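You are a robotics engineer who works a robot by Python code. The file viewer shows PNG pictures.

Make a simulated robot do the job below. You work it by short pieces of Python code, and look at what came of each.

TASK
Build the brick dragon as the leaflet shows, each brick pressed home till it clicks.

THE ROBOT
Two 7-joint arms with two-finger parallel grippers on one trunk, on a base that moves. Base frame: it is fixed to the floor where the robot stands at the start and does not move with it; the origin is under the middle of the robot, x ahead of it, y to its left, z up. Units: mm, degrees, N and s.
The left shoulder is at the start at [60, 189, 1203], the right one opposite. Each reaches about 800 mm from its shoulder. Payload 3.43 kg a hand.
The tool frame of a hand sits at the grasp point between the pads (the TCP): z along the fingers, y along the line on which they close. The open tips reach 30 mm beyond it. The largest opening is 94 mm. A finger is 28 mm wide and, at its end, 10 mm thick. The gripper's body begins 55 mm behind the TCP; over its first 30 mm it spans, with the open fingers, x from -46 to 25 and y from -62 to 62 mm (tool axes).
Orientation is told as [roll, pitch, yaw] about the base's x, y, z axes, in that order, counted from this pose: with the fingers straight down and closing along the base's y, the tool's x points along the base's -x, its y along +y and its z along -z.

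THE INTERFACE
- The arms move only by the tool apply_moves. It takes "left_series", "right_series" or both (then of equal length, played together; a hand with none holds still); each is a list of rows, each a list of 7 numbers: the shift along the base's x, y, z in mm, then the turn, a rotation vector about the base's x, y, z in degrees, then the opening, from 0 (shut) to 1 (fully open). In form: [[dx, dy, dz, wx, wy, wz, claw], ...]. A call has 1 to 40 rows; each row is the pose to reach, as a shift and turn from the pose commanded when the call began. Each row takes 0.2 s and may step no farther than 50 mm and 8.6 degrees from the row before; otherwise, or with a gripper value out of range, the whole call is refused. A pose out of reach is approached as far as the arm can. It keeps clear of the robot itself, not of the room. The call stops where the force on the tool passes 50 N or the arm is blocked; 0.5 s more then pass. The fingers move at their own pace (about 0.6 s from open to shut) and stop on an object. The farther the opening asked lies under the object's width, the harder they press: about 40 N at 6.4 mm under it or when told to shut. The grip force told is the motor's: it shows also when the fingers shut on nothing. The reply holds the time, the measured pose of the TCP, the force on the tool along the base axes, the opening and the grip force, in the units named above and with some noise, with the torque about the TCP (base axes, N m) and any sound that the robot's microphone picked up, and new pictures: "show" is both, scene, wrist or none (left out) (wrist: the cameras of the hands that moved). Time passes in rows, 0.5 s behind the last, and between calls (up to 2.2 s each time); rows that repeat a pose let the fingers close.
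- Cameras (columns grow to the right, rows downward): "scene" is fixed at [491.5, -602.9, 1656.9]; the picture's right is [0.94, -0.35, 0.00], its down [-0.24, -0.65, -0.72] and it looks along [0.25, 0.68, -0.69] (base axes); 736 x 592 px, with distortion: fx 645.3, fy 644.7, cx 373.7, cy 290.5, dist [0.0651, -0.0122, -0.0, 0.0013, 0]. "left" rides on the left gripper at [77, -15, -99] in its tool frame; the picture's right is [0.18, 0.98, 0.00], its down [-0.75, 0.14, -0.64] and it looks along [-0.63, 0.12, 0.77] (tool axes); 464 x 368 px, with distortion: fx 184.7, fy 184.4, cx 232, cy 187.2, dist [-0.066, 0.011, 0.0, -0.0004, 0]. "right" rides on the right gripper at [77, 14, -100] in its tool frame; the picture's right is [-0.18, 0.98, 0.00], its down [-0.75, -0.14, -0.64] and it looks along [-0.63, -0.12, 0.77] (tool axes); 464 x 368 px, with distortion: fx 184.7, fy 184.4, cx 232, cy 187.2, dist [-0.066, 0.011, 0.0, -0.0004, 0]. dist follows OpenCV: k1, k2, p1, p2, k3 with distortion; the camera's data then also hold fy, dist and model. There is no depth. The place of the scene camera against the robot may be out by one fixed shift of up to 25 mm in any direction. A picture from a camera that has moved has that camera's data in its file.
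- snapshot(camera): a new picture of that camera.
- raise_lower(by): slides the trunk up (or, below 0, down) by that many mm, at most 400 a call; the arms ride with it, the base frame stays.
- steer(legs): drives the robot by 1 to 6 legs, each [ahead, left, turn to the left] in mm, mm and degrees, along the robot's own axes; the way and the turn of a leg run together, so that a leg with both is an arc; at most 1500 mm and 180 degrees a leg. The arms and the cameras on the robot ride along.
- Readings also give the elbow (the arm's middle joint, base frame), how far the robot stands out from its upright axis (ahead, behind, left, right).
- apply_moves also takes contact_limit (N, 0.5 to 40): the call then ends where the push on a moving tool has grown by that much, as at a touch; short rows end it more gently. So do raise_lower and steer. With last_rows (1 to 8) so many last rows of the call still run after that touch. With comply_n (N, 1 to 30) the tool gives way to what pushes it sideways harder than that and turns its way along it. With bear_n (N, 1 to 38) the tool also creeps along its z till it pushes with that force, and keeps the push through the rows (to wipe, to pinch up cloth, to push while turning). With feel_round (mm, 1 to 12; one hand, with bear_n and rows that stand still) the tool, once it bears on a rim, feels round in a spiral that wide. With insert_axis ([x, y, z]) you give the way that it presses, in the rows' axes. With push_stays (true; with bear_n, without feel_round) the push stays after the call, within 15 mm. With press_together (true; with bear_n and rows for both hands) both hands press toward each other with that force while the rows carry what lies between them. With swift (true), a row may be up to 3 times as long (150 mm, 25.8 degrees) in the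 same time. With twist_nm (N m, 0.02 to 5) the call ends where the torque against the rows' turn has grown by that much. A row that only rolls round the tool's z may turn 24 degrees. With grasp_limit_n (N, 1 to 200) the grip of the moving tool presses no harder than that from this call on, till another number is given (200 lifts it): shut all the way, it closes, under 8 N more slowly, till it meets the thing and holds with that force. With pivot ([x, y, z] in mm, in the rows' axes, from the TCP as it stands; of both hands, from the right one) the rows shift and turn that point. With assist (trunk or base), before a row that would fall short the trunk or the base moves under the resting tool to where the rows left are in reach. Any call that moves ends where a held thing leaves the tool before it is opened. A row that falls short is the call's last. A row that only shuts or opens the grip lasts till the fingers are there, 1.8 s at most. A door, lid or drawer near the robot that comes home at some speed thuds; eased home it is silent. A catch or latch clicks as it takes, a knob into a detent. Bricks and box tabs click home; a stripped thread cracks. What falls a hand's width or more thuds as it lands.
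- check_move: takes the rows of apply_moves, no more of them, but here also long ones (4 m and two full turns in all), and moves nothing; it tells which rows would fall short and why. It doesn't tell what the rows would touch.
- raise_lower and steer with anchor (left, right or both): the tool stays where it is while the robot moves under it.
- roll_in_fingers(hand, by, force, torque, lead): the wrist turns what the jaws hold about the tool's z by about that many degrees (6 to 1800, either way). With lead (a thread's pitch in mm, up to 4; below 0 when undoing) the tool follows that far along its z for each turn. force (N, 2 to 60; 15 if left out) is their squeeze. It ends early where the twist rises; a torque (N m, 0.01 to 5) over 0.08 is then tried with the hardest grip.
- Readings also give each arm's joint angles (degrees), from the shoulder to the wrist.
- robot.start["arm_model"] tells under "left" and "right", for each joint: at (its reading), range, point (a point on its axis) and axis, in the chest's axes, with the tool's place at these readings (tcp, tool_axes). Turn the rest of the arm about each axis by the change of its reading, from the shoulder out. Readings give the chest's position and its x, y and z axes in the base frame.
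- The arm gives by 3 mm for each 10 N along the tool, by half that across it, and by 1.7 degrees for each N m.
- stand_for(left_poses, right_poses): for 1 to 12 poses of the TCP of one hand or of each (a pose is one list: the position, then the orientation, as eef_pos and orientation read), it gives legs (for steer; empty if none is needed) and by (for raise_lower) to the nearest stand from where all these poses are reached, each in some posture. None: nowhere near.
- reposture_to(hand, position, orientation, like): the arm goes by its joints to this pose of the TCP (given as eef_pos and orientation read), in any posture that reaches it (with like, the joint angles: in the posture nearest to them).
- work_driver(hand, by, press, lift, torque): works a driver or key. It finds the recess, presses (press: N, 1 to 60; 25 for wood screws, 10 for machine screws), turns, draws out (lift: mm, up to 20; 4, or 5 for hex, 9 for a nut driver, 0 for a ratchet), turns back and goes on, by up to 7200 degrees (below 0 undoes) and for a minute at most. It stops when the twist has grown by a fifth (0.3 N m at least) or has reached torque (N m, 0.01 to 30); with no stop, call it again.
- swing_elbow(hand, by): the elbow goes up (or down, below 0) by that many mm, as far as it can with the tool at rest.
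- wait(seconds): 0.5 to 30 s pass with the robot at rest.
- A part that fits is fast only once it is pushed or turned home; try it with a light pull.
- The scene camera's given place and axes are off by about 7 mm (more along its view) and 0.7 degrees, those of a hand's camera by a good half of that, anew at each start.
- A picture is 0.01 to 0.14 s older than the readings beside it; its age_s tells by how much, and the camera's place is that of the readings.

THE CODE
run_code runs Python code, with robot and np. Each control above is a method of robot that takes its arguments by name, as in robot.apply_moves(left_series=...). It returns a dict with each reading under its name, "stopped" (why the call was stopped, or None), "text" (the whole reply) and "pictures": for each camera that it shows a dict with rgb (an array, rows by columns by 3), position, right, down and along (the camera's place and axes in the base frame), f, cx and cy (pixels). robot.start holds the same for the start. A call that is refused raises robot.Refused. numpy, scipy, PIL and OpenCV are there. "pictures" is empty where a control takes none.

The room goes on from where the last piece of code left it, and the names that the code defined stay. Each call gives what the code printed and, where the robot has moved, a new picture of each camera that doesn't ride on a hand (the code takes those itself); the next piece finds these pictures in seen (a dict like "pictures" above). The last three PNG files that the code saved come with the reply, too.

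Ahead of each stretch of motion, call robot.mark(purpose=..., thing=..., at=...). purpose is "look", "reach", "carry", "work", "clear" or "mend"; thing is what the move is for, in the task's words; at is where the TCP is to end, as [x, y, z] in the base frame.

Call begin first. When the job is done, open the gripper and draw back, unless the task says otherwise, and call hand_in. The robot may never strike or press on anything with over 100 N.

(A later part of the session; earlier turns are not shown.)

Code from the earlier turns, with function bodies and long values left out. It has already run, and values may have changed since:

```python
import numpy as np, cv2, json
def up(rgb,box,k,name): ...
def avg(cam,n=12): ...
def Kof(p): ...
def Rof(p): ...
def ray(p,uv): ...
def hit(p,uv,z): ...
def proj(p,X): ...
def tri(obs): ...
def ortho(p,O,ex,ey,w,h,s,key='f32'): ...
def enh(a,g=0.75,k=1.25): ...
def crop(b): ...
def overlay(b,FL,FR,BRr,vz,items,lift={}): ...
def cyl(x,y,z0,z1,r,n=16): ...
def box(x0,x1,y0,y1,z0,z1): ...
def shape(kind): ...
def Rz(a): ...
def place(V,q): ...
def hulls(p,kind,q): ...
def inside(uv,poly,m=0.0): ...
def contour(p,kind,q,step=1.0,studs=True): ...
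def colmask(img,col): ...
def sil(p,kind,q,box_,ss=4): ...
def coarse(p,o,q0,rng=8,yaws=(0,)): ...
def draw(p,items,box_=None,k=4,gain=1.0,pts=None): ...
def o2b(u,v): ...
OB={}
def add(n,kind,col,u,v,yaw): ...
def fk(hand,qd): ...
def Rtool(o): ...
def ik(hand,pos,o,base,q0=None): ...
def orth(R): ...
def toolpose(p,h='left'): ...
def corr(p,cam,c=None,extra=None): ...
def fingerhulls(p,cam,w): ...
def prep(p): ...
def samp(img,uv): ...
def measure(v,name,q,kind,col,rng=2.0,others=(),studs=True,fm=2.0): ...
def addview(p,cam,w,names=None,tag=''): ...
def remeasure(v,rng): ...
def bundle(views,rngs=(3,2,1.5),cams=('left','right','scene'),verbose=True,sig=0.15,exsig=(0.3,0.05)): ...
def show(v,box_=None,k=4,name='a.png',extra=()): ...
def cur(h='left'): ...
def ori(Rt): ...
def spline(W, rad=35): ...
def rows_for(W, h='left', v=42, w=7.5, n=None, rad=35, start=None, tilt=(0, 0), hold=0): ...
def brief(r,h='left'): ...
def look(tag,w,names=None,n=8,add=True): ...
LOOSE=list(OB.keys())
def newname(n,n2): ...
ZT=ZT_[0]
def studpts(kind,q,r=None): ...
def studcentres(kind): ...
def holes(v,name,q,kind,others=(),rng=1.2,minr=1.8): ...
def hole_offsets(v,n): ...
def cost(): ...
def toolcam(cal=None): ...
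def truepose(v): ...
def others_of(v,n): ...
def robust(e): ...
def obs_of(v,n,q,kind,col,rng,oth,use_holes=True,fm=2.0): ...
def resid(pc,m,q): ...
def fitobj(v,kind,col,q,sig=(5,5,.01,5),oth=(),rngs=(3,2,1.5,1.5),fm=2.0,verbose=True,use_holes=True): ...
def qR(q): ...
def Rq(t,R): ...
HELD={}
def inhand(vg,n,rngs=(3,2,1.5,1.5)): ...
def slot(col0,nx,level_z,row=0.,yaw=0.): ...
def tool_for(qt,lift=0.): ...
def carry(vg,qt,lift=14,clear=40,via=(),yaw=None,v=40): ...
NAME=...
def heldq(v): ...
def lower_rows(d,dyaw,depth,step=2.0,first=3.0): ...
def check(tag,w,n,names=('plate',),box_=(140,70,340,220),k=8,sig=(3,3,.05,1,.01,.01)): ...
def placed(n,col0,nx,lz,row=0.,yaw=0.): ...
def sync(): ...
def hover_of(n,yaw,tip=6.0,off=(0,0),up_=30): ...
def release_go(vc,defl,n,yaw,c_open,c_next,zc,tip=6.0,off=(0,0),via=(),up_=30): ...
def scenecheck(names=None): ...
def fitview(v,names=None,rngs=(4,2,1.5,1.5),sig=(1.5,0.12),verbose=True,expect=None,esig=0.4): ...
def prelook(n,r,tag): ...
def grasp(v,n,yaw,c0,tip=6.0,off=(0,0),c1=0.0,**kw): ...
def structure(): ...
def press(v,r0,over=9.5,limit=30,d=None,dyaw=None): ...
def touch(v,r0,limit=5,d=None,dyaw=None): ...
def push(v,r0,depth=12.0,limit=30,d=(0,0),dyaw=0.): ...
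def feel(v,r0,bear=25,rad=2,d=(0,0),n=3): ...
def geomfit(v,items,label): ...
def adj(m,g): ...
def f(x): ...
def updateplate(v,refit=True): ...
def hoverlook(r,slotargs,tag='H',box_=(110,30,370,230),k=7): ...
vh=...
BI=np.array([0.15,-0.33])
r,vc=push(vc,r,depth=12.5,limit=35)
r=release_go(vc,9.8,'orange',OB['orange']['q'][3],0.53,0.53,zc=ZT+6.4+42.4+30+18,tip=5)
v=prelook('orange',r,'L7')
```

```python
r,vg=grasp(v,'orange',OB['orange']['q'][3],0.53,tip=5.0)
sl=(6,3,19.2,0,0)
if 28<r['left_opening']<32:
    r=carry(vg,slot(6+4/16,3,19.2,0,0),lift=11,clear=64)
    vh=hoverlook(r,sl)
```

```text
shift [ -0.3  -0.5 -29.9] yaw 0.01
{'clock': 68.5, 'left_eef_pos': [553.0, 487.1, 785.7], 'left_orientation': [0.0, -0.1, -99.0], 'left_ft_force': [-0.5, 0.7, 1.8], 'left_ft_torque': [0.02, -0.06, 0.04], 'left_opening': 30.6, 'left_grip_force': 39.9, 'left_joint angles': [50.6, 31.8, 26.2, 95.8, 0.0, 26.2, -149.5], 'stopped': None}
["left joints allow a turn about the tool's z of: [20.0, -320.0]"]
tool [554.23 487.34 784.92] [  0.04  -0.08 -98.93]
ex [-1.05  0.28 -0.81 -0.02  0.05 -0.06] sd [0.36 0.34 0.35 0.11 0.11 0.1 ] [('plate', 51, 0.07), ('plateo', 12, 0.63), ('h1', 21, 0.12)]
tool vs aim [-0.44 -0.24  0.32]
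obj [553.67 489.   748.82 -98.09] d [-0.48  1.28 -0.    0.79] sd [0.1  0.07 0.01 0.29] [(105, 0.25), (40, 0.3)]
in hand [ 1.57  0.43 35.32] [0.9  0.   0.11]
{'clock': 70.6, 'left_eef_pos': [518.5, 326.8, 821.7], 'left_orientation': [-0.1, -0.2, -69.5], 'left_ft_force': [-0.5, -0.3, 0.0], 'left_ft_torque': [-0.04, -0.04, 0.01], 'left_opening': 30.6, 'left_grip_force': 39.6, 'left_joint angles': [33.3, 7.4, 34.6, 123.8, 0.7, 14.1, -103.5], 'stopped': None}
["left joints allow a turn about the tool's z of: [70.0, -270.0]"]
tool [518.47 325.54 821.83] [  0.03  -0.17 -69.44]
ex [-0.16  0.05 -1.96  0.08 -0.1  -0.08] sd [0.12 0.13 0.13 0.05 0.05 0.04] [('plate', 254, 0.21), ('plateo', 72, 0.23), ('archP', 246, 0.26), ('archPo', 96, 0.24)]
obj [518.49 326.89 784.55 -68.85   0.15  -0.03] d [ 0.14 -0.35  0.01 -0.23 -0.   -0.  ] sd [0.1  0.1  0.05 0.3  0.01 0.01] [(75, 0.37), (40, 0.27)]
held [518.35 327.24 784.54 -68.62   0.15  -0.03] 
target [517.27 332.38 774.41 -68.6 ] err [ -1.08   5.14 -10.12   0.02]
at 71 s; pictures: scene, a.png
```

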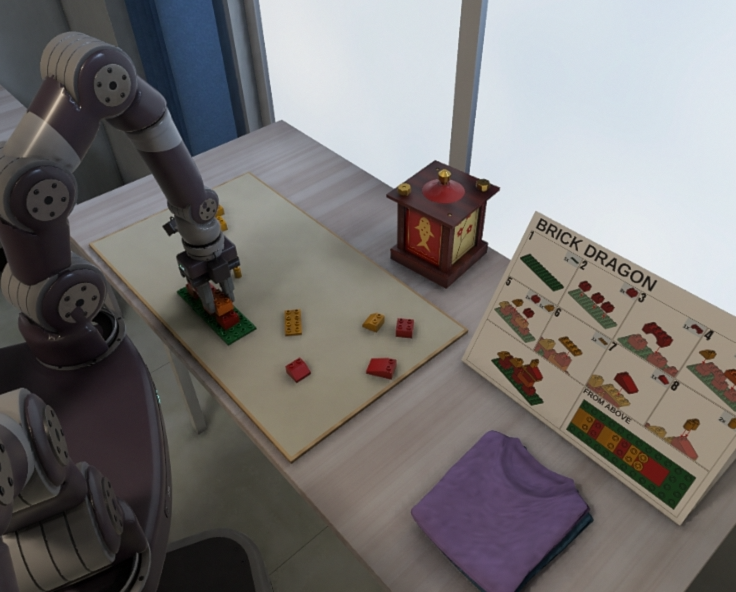

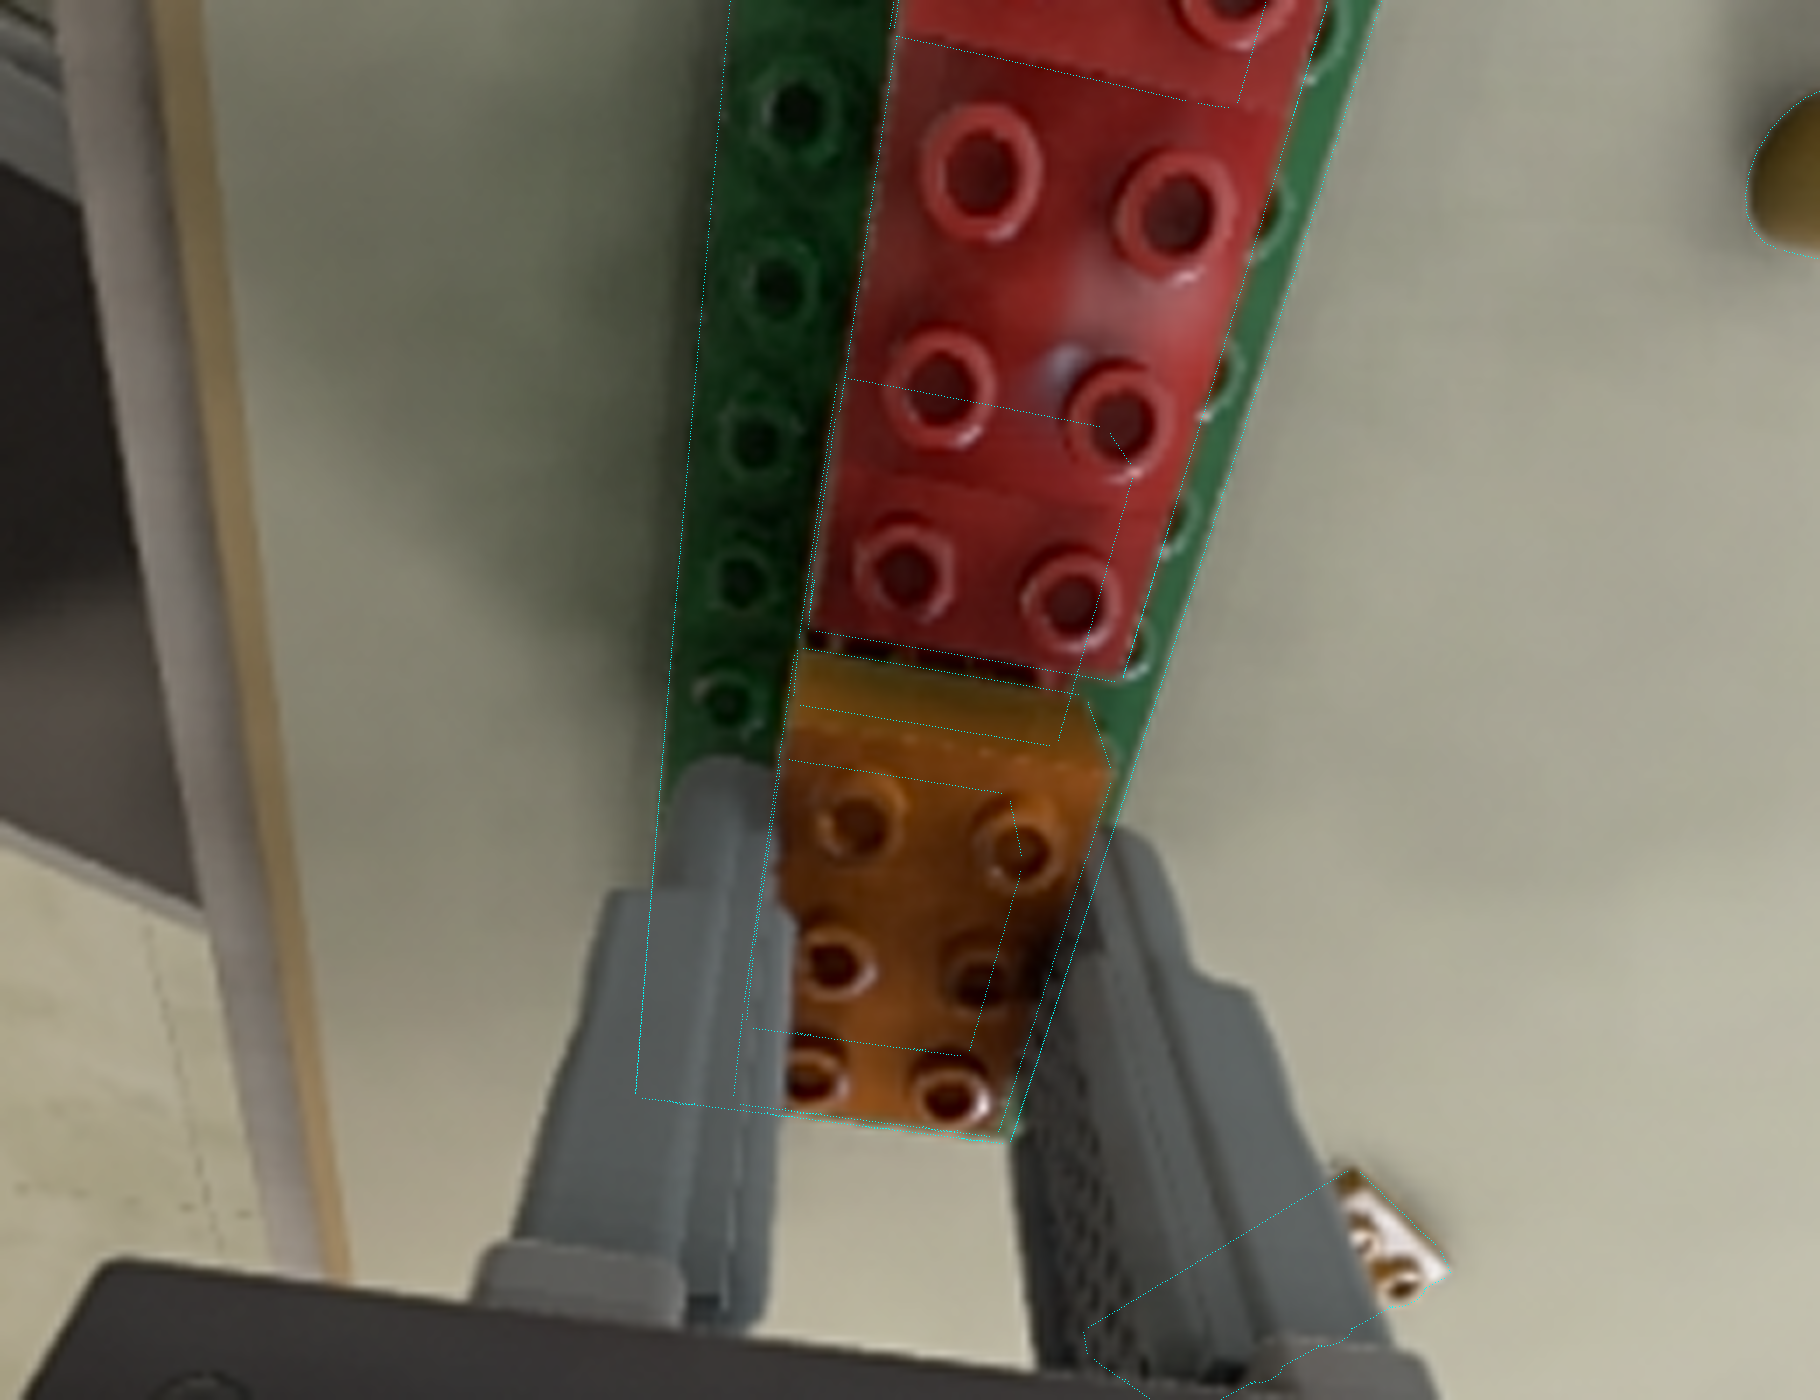

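```python
def touch(v,r0,limit=5,d=None,dyaw=0.,slow=False):
    n=HELD['n']; qt=v['qt']; q=v['q1']; h=q[2]-qt[2]; print('d',d,'dyaw',round(dyaw,2),'h',round(h,2))
    zs=[h-(h-6)*0.4,h-(h-6)*0.8,6,4.5,3,1.5,0,-1.5]; fr=[1]*8
    if slow: zs=[h-(h-6)*0.25,h-(h-6)*0.5]+zs[1:]; fr=[.6,.9]+[1]*7
    rows=[[float(d[0]*f),float(d[1]*f),float(z-h),0,0,float(dyaw),0] for z,f in zip(zs,fr)]
    robot.mark(purpose="work",thing="press the "+NAME[n]+" home",at=[float(a) for a in tool_for(qt)[0]])
    r=robot.apply_moves(left_series=rows,contact_limit=limit); brief(r); print('sunk',r0['left_eef_pos'][2]-r['left_eef_pos'][2])
    vc=hoverlook(r,v['slot'],'C',(140,70,340,220),8); return r,vc
r,vc=touch(vh,r,d=vh['err'][:2]+BI,dyaw=0.45,slow=True)
```

```text
d [-0.93  4.81] dyaw 0.45 h 10.12
{'clock': 73.0, 'left_eef_pos': [518.7, 331.3, 813.6], 'left_orientation': [0.0, -0.2, -69.0], 'left_ft_force': [-1.4, -0.5, 0.8], 'left_ft_torque': [0.05, 0.04, 0.01], 'left_opening': 30.6, 'left_grip_force': 39.8, 'left_joint angles': [34.3, 9.0, 35.3, 122.7, 0.4, 13.1, -103.7], 'stopped': "stopped in row 9 (left hand): the force on the tool changed by as much as was asked; the commanded pose now lies on the row's line, as far along as the tool got"}
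["left joints allow a turn about the tool's z of: [70.0, -270.0]", "stopped in row 9 (left hand): the force on the tool changed by as much as was asked; the commanded pose now lies on the row's line, as far along as the tool got"]
sunk 8.100000000000023
tool [519.2  331.94 814.26] [  0.06  -0.11 -68.91]
ex [-1.64 -1.05 -1.88  0.02 -0.11 -0.17] sd [0.11 0.12 0.12 0.05 0.04 0.04] [('plate', 295, 0.19), ('plateo', 74, 0.29), ('r1bP', 16, 0.16), ('archP', 223, 0.32), ('archPo', 72, 0.24)]
obj [517.54 331.93 777.12 -67.93   0.17  -0.02] d [ 0.04 -0.46  0.01  0.26 -0.   -0.  ] sd [0.1  0.11 0.05 0.31 0.01 0.01] [(67, 0.27), (42, 0.35)]
held [517.5  332.39 777.11 -68.19   0.17  -0.02] 
target [517.27 332.38 774.41 -68.6 ] err [-0.23 -0.01 -2.7  -0.41]
at 73 s; pictures: scene, a.png
```

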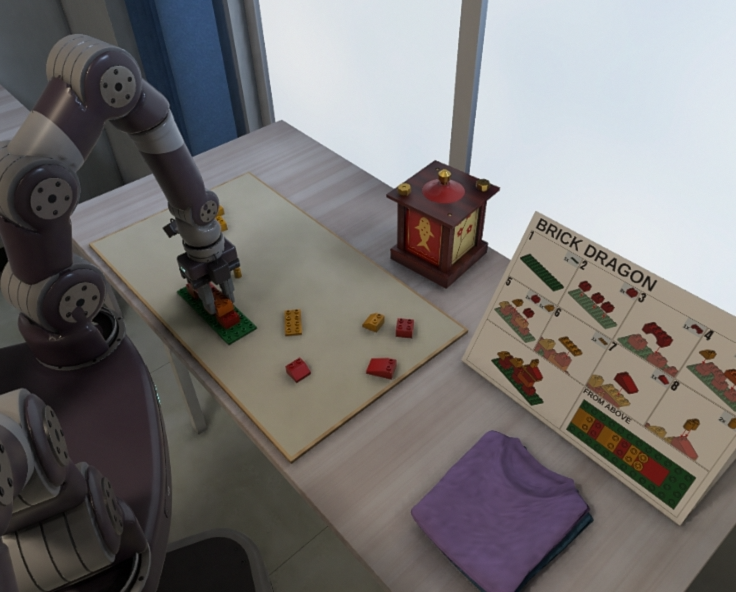

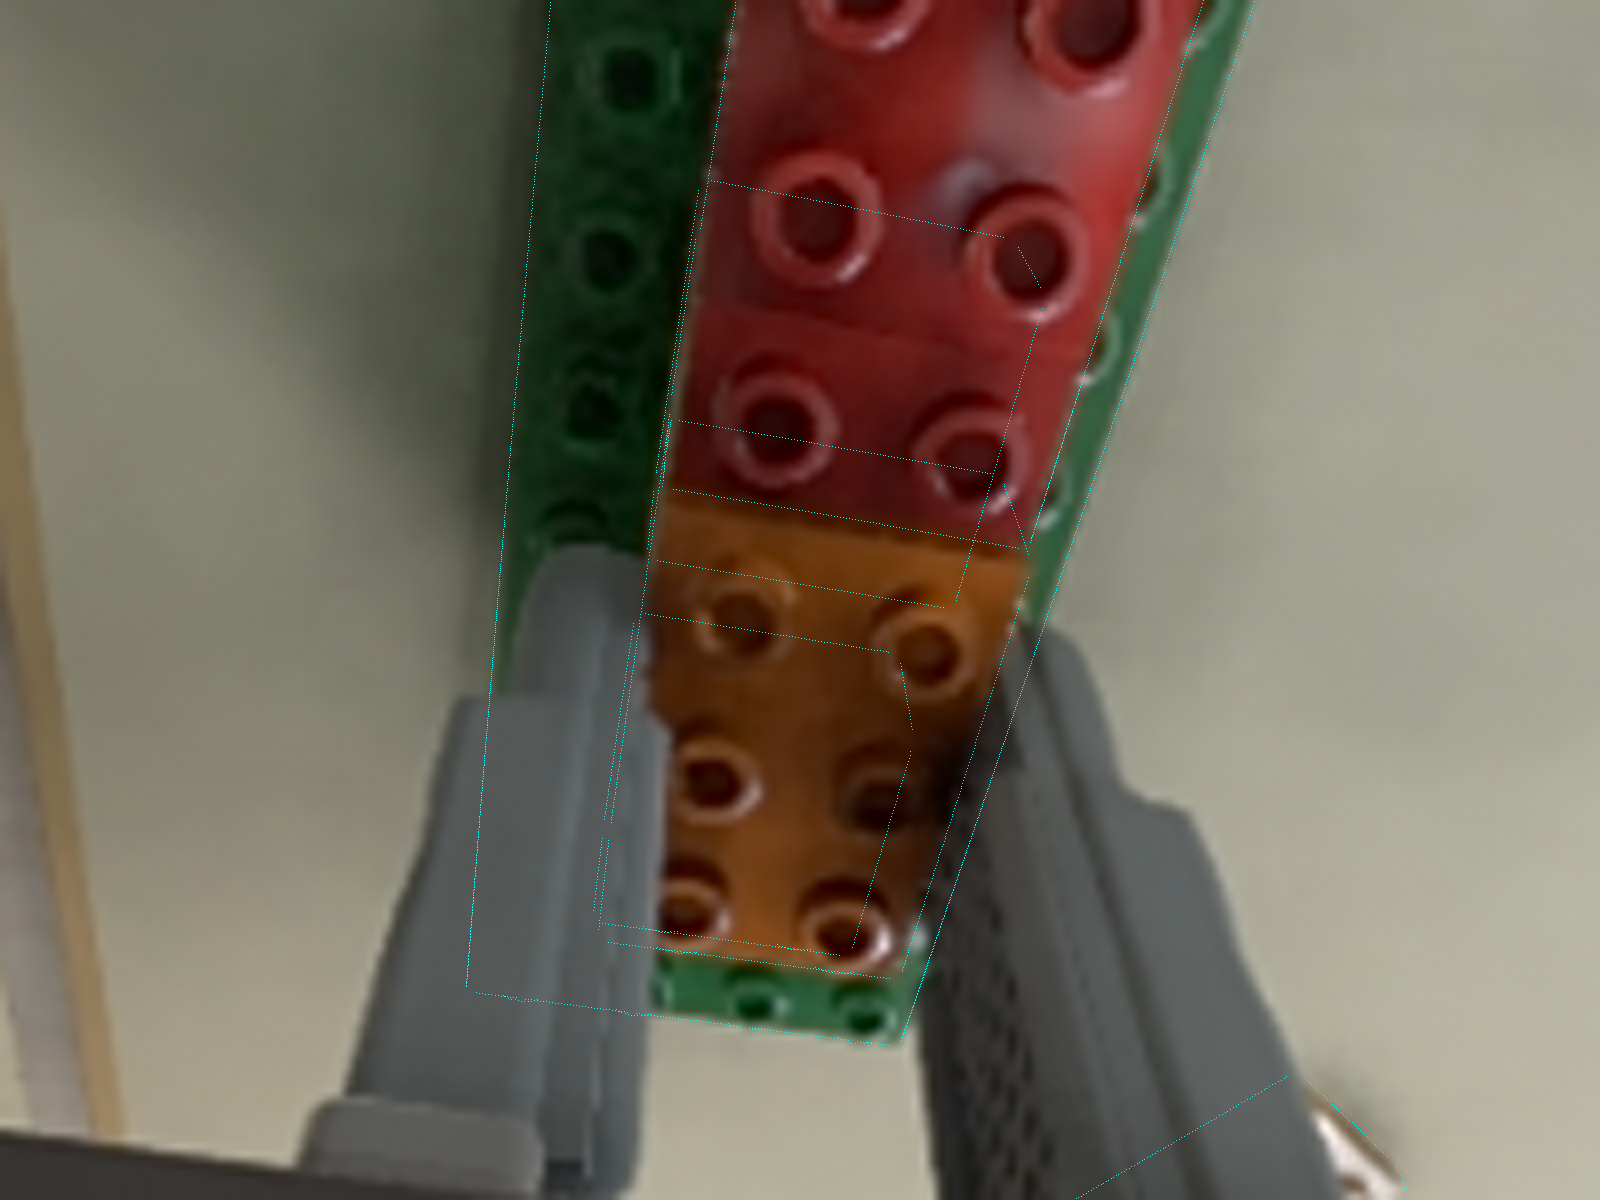

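```python
r,vc=push(vc,r,depth=12.5,limit=35,d=(-0.15,-0.15))
```

```text
{'clock': 74.5, 'left_eef_pos': [518.2, 330.7, 811.7], 'left_orientation': [0.1, 0.1, -68.9], 'left_ft_force': [-1.1, 0.1, 26.9], 'left_ft_torque': [0.0, 0.18, 0.04], 'left_opening': 30.4, 'left_grip_force': 40.2, 'left_joint angles': [34.2, 9.8, 35.7, 122.1, -0.2, 12.4, -102.8], 'stopped': None}
["left joints allow a turn about the tool's z of: [70.0, -270.0]", 'heard: click']
sunk 1.8999999999999773
tool [518.78 330.87 810.17] [  0.14   0.13 -68.92]
ex [-1.44 -0.23 -1.19  0.03 -0.18 -0.09] sd [0.1  0.11 0.11 0.04 0.04 0.04] [('plate', 312, 0.22), ('plateo', 76, 0.26), ('r1bP', 15, 0.1), ('archP', 237, 0.34), ('archPo', 96, 0.23)]
obj [517.6  331.91 773.77 -68.04   0.33   0.19] d [ 0.04 -0.46  0.    0.08 -0.   -0.  ] sd [0.11 0.11 0.05 0.32 0.01 0.01] [(66, 0.27), (36, 0.42)]
held [517.56 332.37 773.76 -68.11   0.33   0.19] 
target [517.27 332.38 774.41 -68.6 ] err [-0.29  0.01  0.65 -0.49]
deflection 9.1 by force 10.5
at 75 s; pictures: scene, a.png
```

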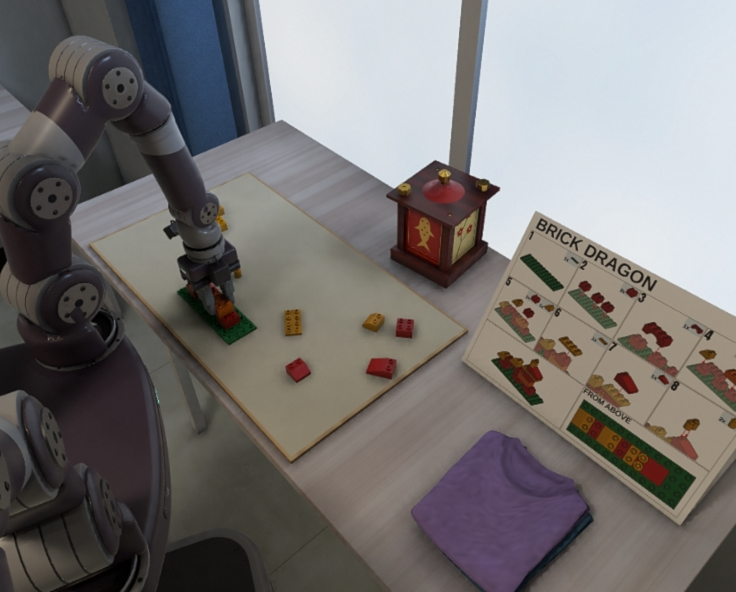

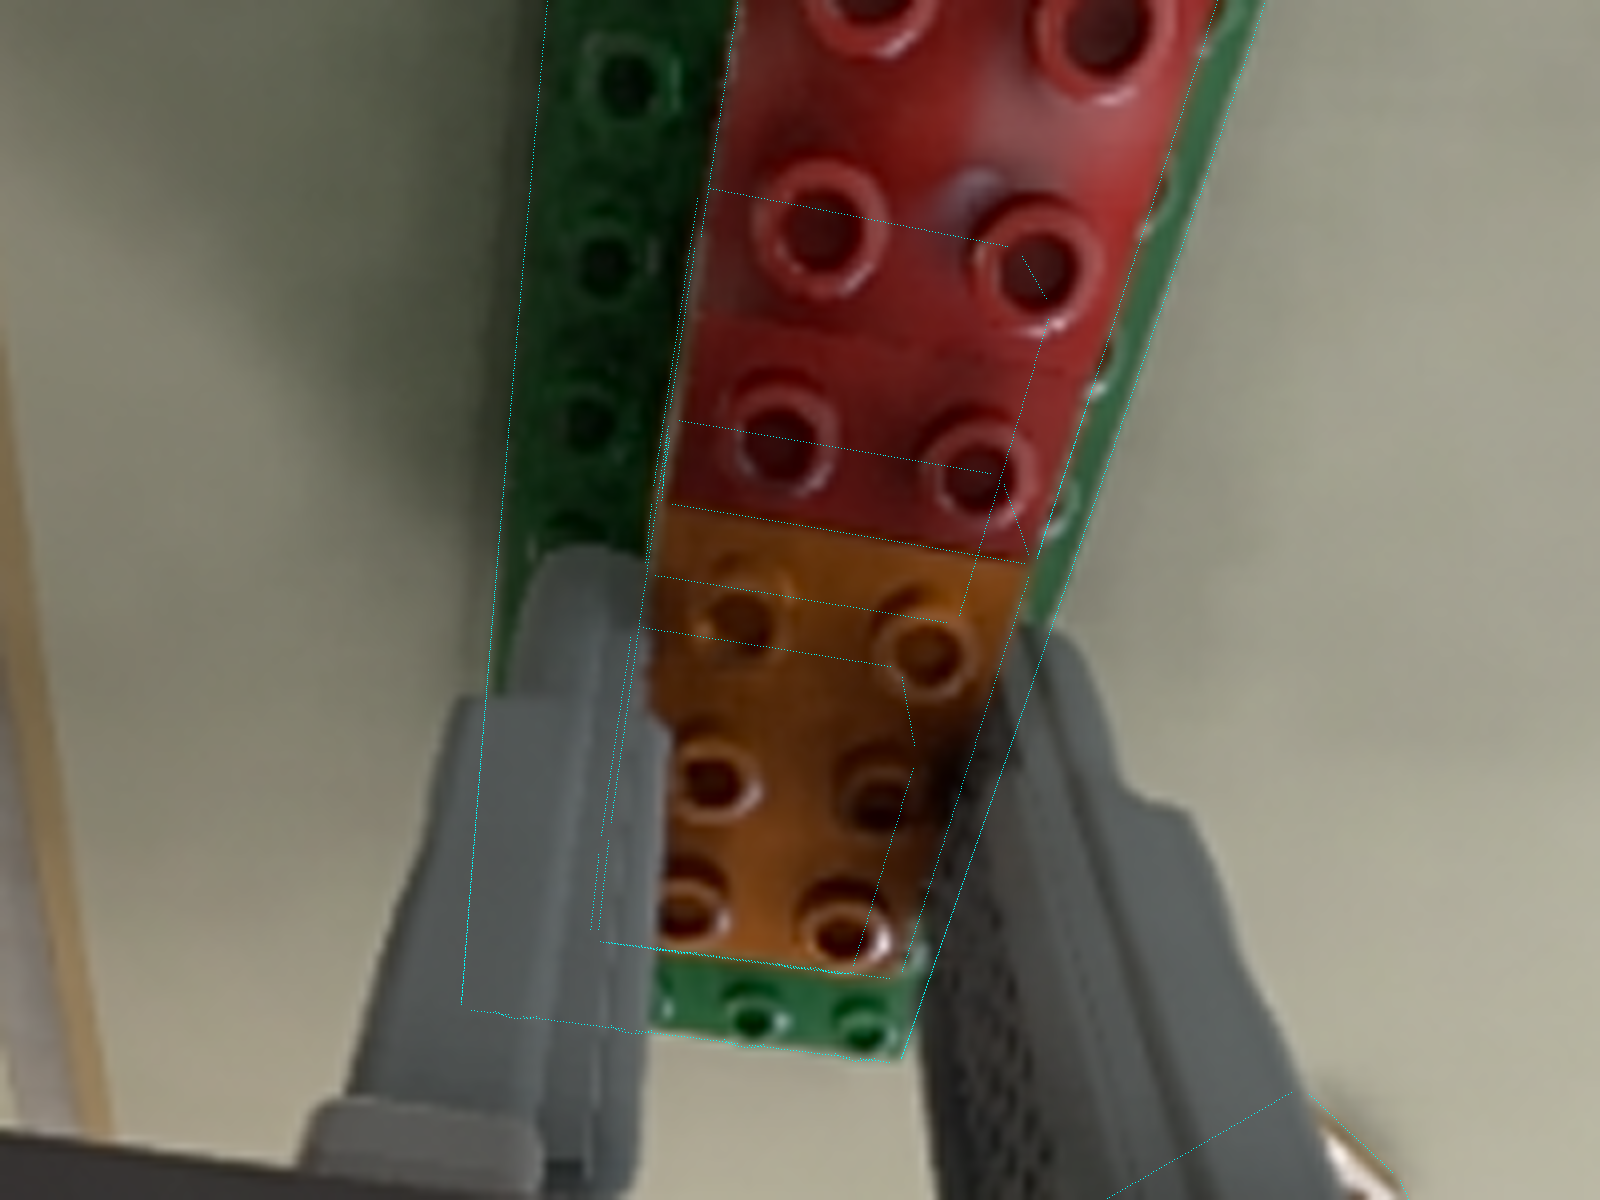

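```python
placed('orange',6,3,19.2,0,0)
r=release_go(vc,9.5,'yA',OB['yA']['q'][3]-180,0.50,0.45,zc=ZT+6.4+42.4+30+20,tip=3.5,off=(0.8,0))
v=prelook('yA',r,'L8')
vs=dict(p=avg('scene',6),cam='scene',w=0,names=list(LOOSE),tag='s'); updateplate(vs)
```

```text
{'clock': 78.4, 'left_eef_pos': [560.3, 616.7, 812.8], 'left_orientation': [-0.6, 0.1, 12.7], 'left_ft_force': [-0.5, 0.3, -0.3], 'left_ft_torque': [0.01, 0.01, -0.02], 'left_opening': 42.2, 'left_grip_force': 0.0, 'left_joint angles': [59.6, 48.5, 14.3, 69.8, 0.6, 47.9, -47.4], 'stopped': None}
["left joints allow a turn about the tool's z of: [120.0, -220.0]"]
tool [560.86 617.53 812.53] [-0.65  0.01 12.51]
ex [ 0.49 -0.25 -0.13 -0.01  0.01 -0.  ] sd [0.29 0.44 0.16 0.09 0.11 0.04] [('h1', 85, 0.31), ('h2', 82, 0.16), ('h2o', 12, 0.18), ('xy', 90, 0.15), ('xyo', 36, 0.39)]
obj [560.81 615.04 748.82 193.15] d [ 0.22 -0.07  0.    0.76] sd [0.08 0.07 0.01 0.35] [(131, 0.14), (24, 0.21)]
obj [560.72 615.13 748.82 193.13] d [ 0.13  0.03  0.   -0.02] sd [0.08 0.07 0.01 0.35] [(131, 0.13), (24, 0.24)]
plate [509.83 354.49 748.81 -68.29] moved [ 1.32 -0.24  0.    0.31]
at 78 s; pictures: scene, a.png
```

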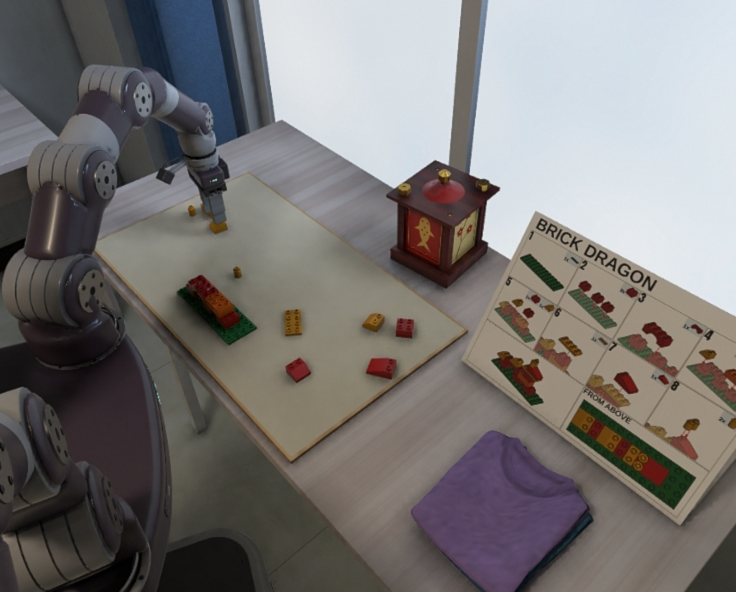

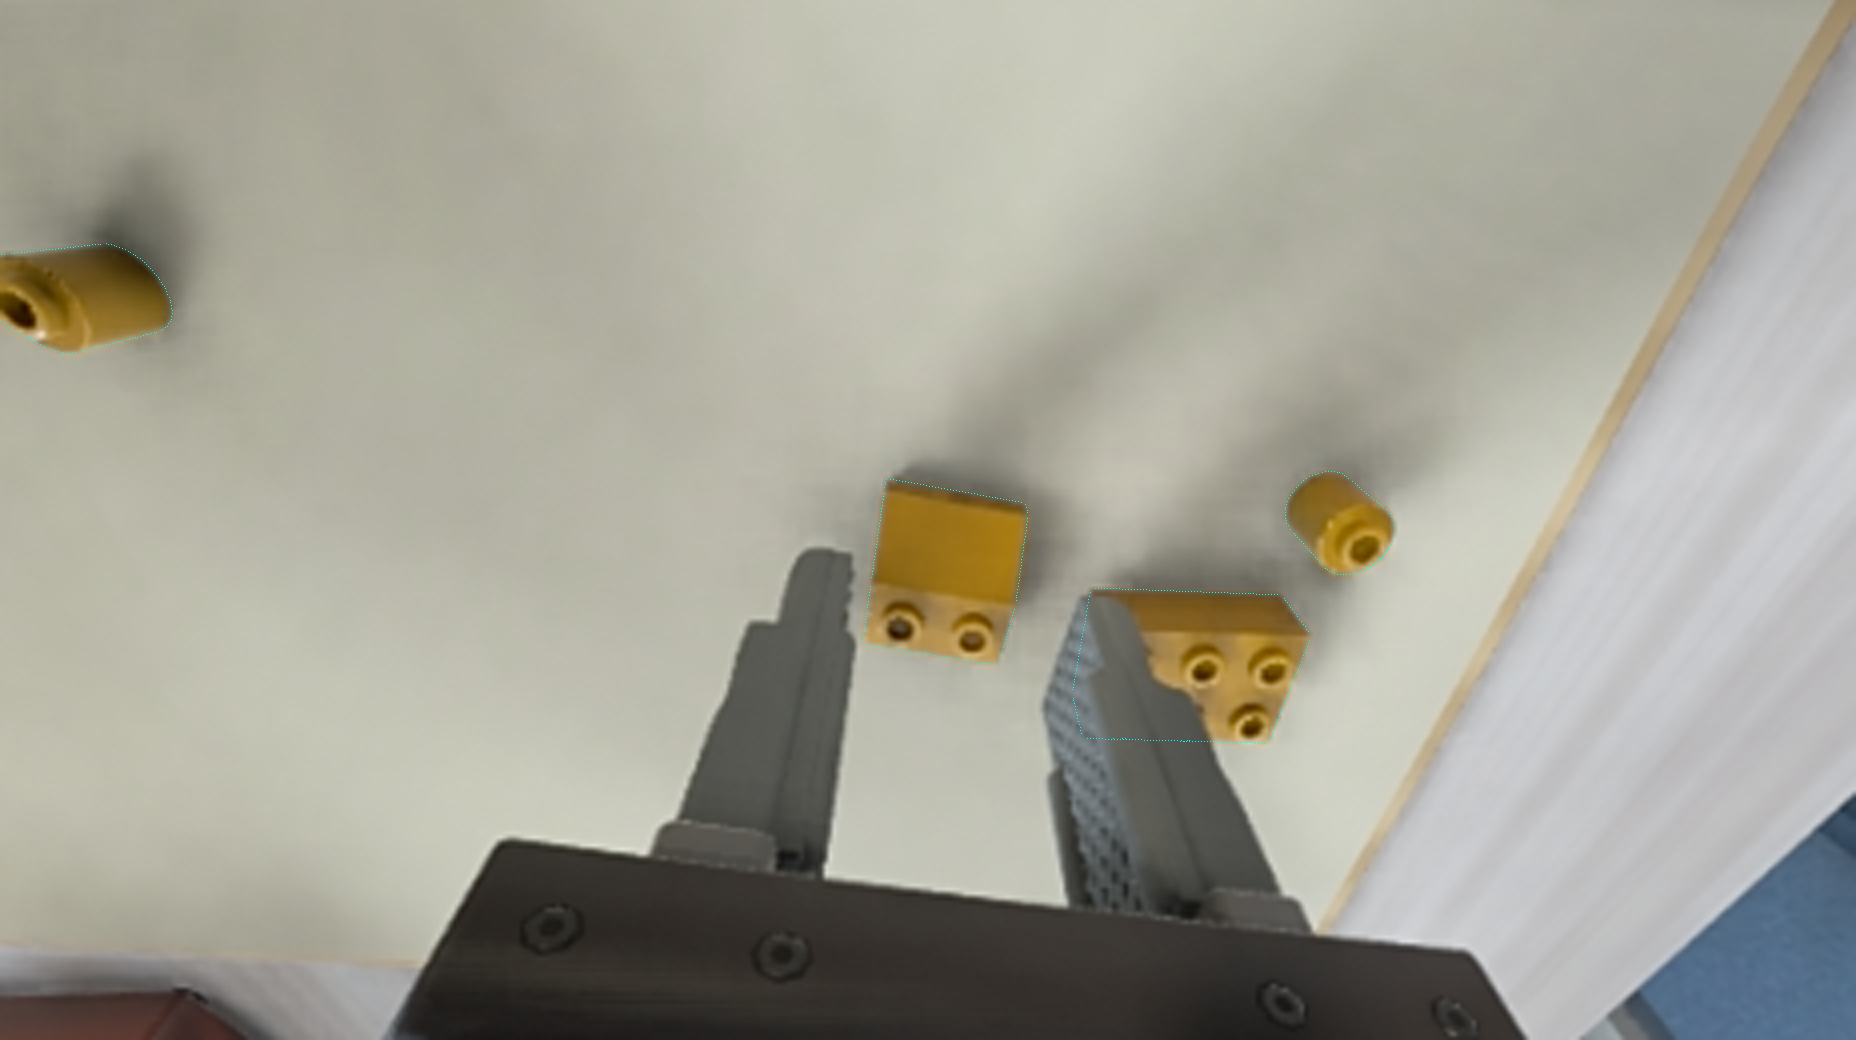

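```python
r,vg=grasp(v,'yA',OB['yA']['q'][3]-180,0.45,tip=3.5,off=(0.8,0))
sl=(0,2,19.2,0,180)
if 28<r['left_opening']<32:
    r=carry(vg,slot(0-4/16,2,19.2,0,180),lift=11,clear=52)
    vh=hoverlook(r,sl)
```

```text
shift [ -1.2  -3.2 -29.9] yaw 0.64
{'clock': 80.2, 'left_eef_pos': [560.2, 612.2, 783.7], 'left_orientation': [0.4, 0.1, 13.0], 'left_ft_force': [0.1, -0.7, 0.4], 'left_ft_torque': [-0.03, 0.01, 0.0], 'left_opening': 30.3, 'left_grip_force': 40.2, 'left_joint angles': [59.1, 50.2, 16.3, 70.2, -0.4, 43.1, -45.7], 'stopped': None}
["left joints allow a turn about the tool's z of: [120.0, -210.0]"]
tool [559.9  613.09 783.24] [ 0.44  0.05 13.18]
ex [ 0.88  0.56 -0.66 -0.12 -0.03 -0.13] sd [0.24 0.34 0.14 0.07 0.1  0.05] [('h1', 19, 0.12), ('h2', 96, 0.19), ('h2o', 12, 0.29), ('xy', 106, 0.12), ('xyo', 36, 0.31)]
tool vs aim [ 0.8  -0.97  0.24]
obj [561.6  614.13 748.81 193.11] d [ 0.88 -1.   -0.   -0.02] sd [0.07 0.13 0.01 0.38] [(87, 0.18), (24, 0.32)]
in hand [-0.9   0.47 33.74] [-179.94    0.32    0.05]
{'clock': 83.4, 'left_eef_pos': [475.1, 432.0, 821.5], 'left_orientation': [0.1, -0.2, -68.1], 'left_ft_force': [-0.1, 0.1, -0.1], 'left_ft_torque': [-0.02, -0.02, 0.01], 'left_opening': 30.3, 'left_grip_force': 40.2, 'left_joint angles': [55.4, 12.7, 33.1, 114.7, 0.4, 19.6, -123.9], 'stopped': None}
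["left joints allow a turn about the tool's z of: [40.0, -290.0]"]
tool [476.4  430.83 819.87] [ -0.    -0.13 -68.15]
ex [-0.2  -0.21 -0.71  0.01 -0.01 -0.02] sd [0.23 0.22 0.39 0.06 0.06 0.06] [('plate', 90, 0.11), ('plateo', 24, 0.18), ('archP', 26, 0.27), ('archPo', 20, 0.44)]
obj [477.06 429.91 785.43 111.94   0.3    0.17] d [ 0.05  0.02  0.01  0.05  0.   -0.  ] sd [0.13 0.09 0.05 0.4  0.01 0.01] [(79, 0.21), (24, 0.31)]
held [477.01 429.89 785.42 111.89   0.3    0.17] 
target [480.24 428.82 774.41 111.71] err [  3.23  -1.08 -11.    -0.19]
at 83 s; pictures: scene, a.png
```

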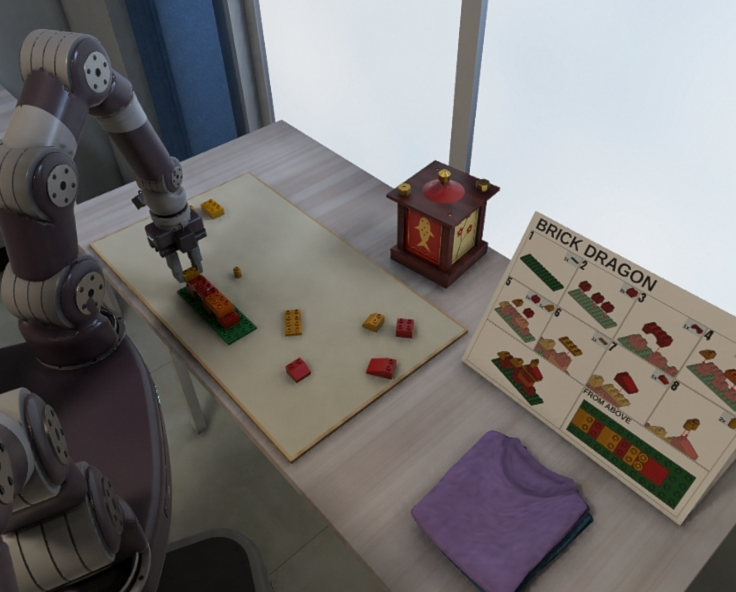

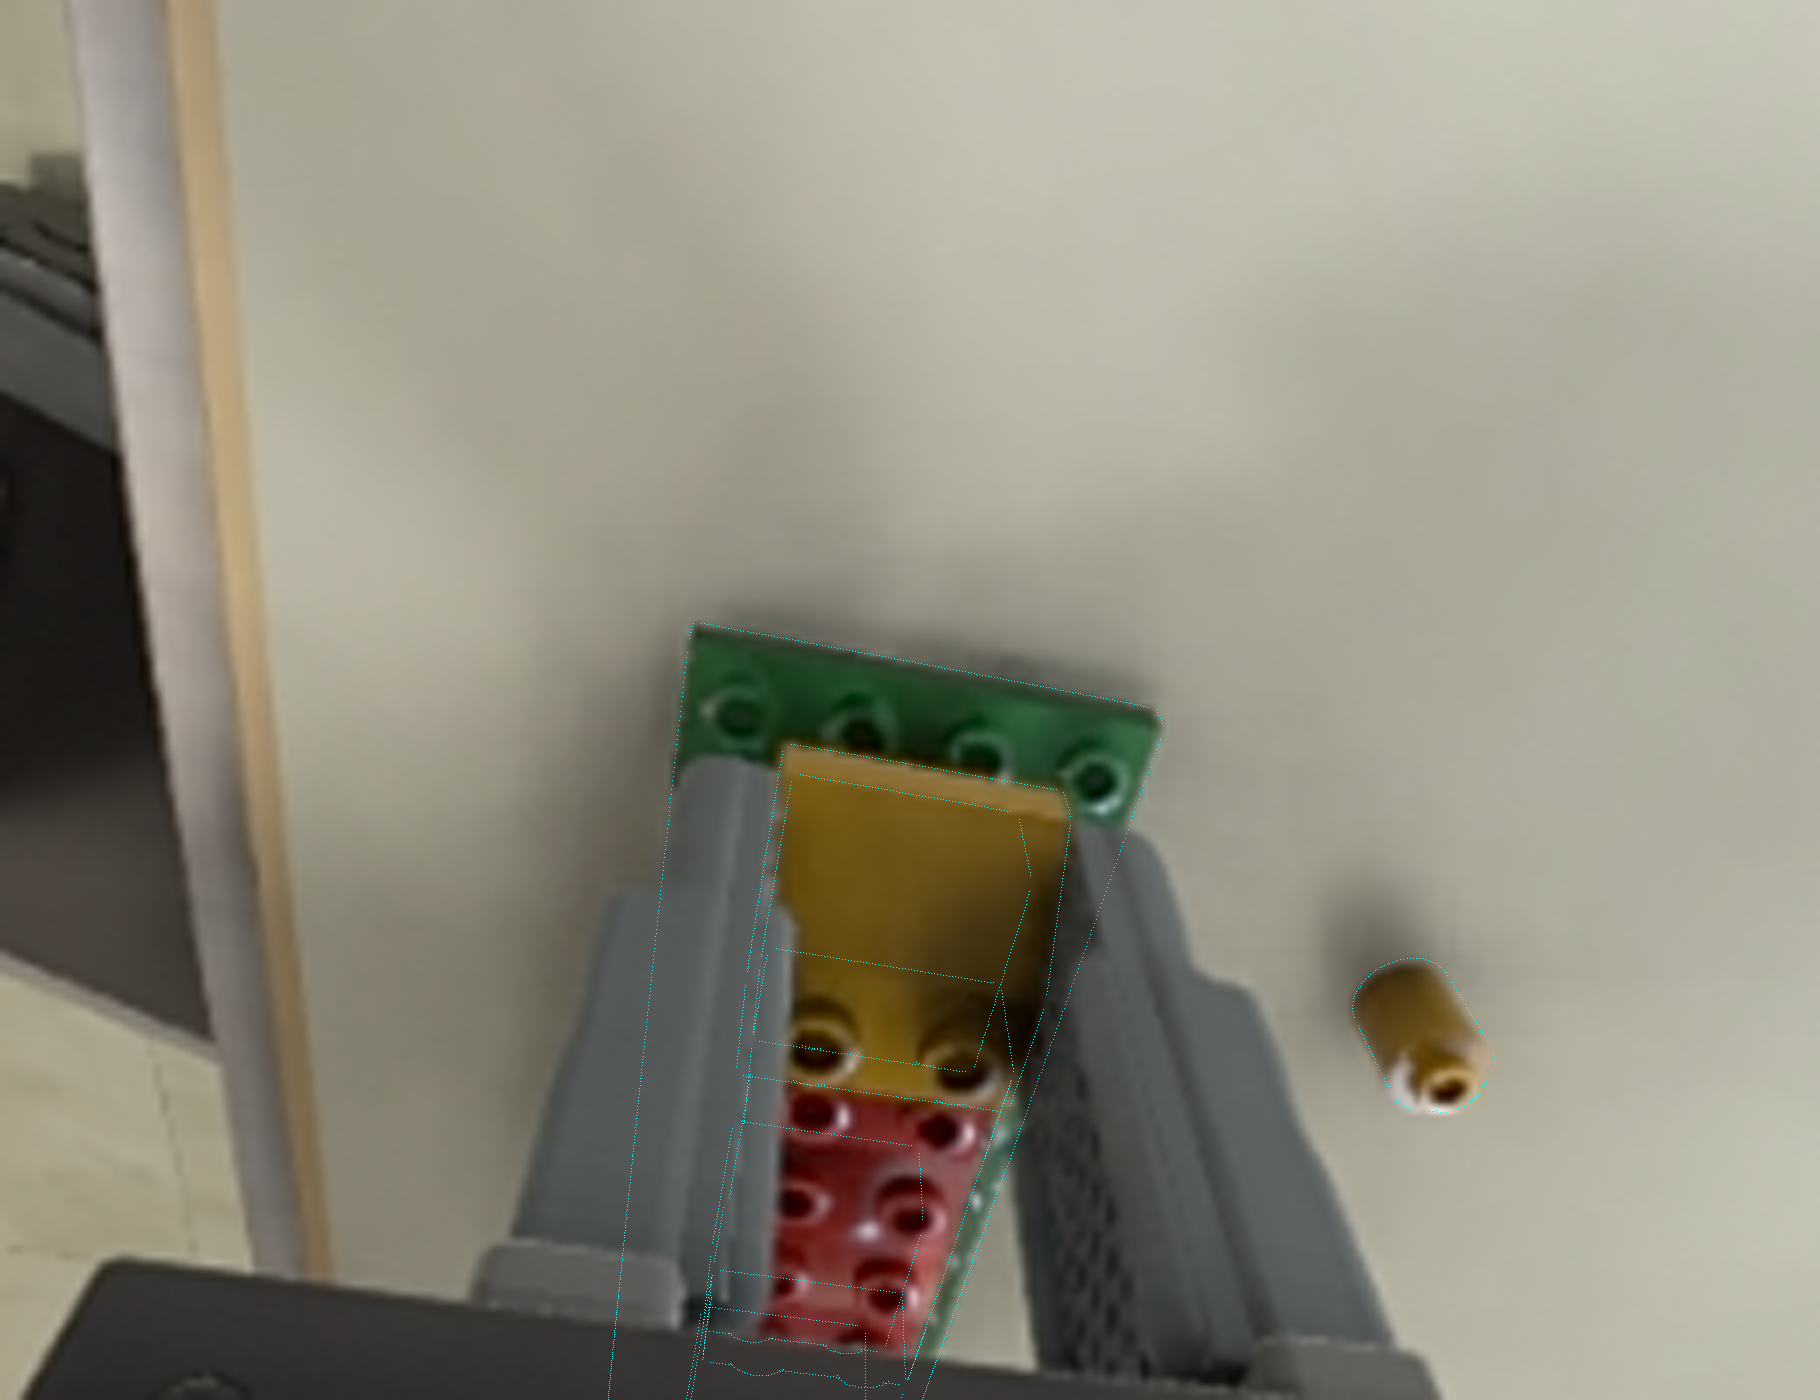

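```python
BI=np.array([0.15,-0.25])
r,vc=touch(vh,r,d=vh['err'][:2]+BI,dyaw=-0.15,slow=True)
```

```text
d [ 3.38 -1.33] dyaw -0.15 h 11.0
{'clock': 85.8, 'left_eef_pos': [479.5, 431.1, 810.2], 'left_orientation': [0.1, -0.2, -68.1], 'left_ft_force': [-0.1, 0.6, -0.9], 'left_ft_torque': [0.04, 0.02, 0.02], 'left_opening': 30.3, 'left_grip_force': 39.9, 'left_joint angles': [54.7, 14.2, 33.9, 113.8, 0.4, 18.1, -123.1], 'stopped': "stopped in row 9 (left hand): the force on the tool changed by as much as was asked; the commanded pose now lies on the row's line, as far along as the tool got"}
["left joints allow a turn about the tool's z of: [50.0, -290.0]", "stopped in row 9 (left hand): the force on the tool changed by as much as was asked; the commanded pose now lies on the row's line, as far along as the tool got"]
sunk 11.299999999999955
tool [479.89 430.6  810.41] [  0.14  -0.06 -68.05]
ex [-0.42 -1.63 -1.83  0.01 -0.01 -0.01] sd [0.21 0.2  0.32 0.06 0.06 0.06] [('plate', 101, 0.11), ('plateo', 12, 0.14), ('archP', 30, 0.26), ('archPo', 24, 0.51)]
obj [480.6  428.39 774.87 111.76   0.16   0.11] d [ 0.23  0.08  0.01 -0.24 -0.   -0.  ] sd [0.15 0.09 0.05 0.43 0.01 0.01] [(77, 0.23), (24, 0.29)]
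held [480.36 428.31 774.85 112.     0.16   0.11] 
target [480.24 428.82 774.41 111.71] err [-0.12  0.51 -0.44 -0.29]
at 86 s; pictures: scene, a.png
```

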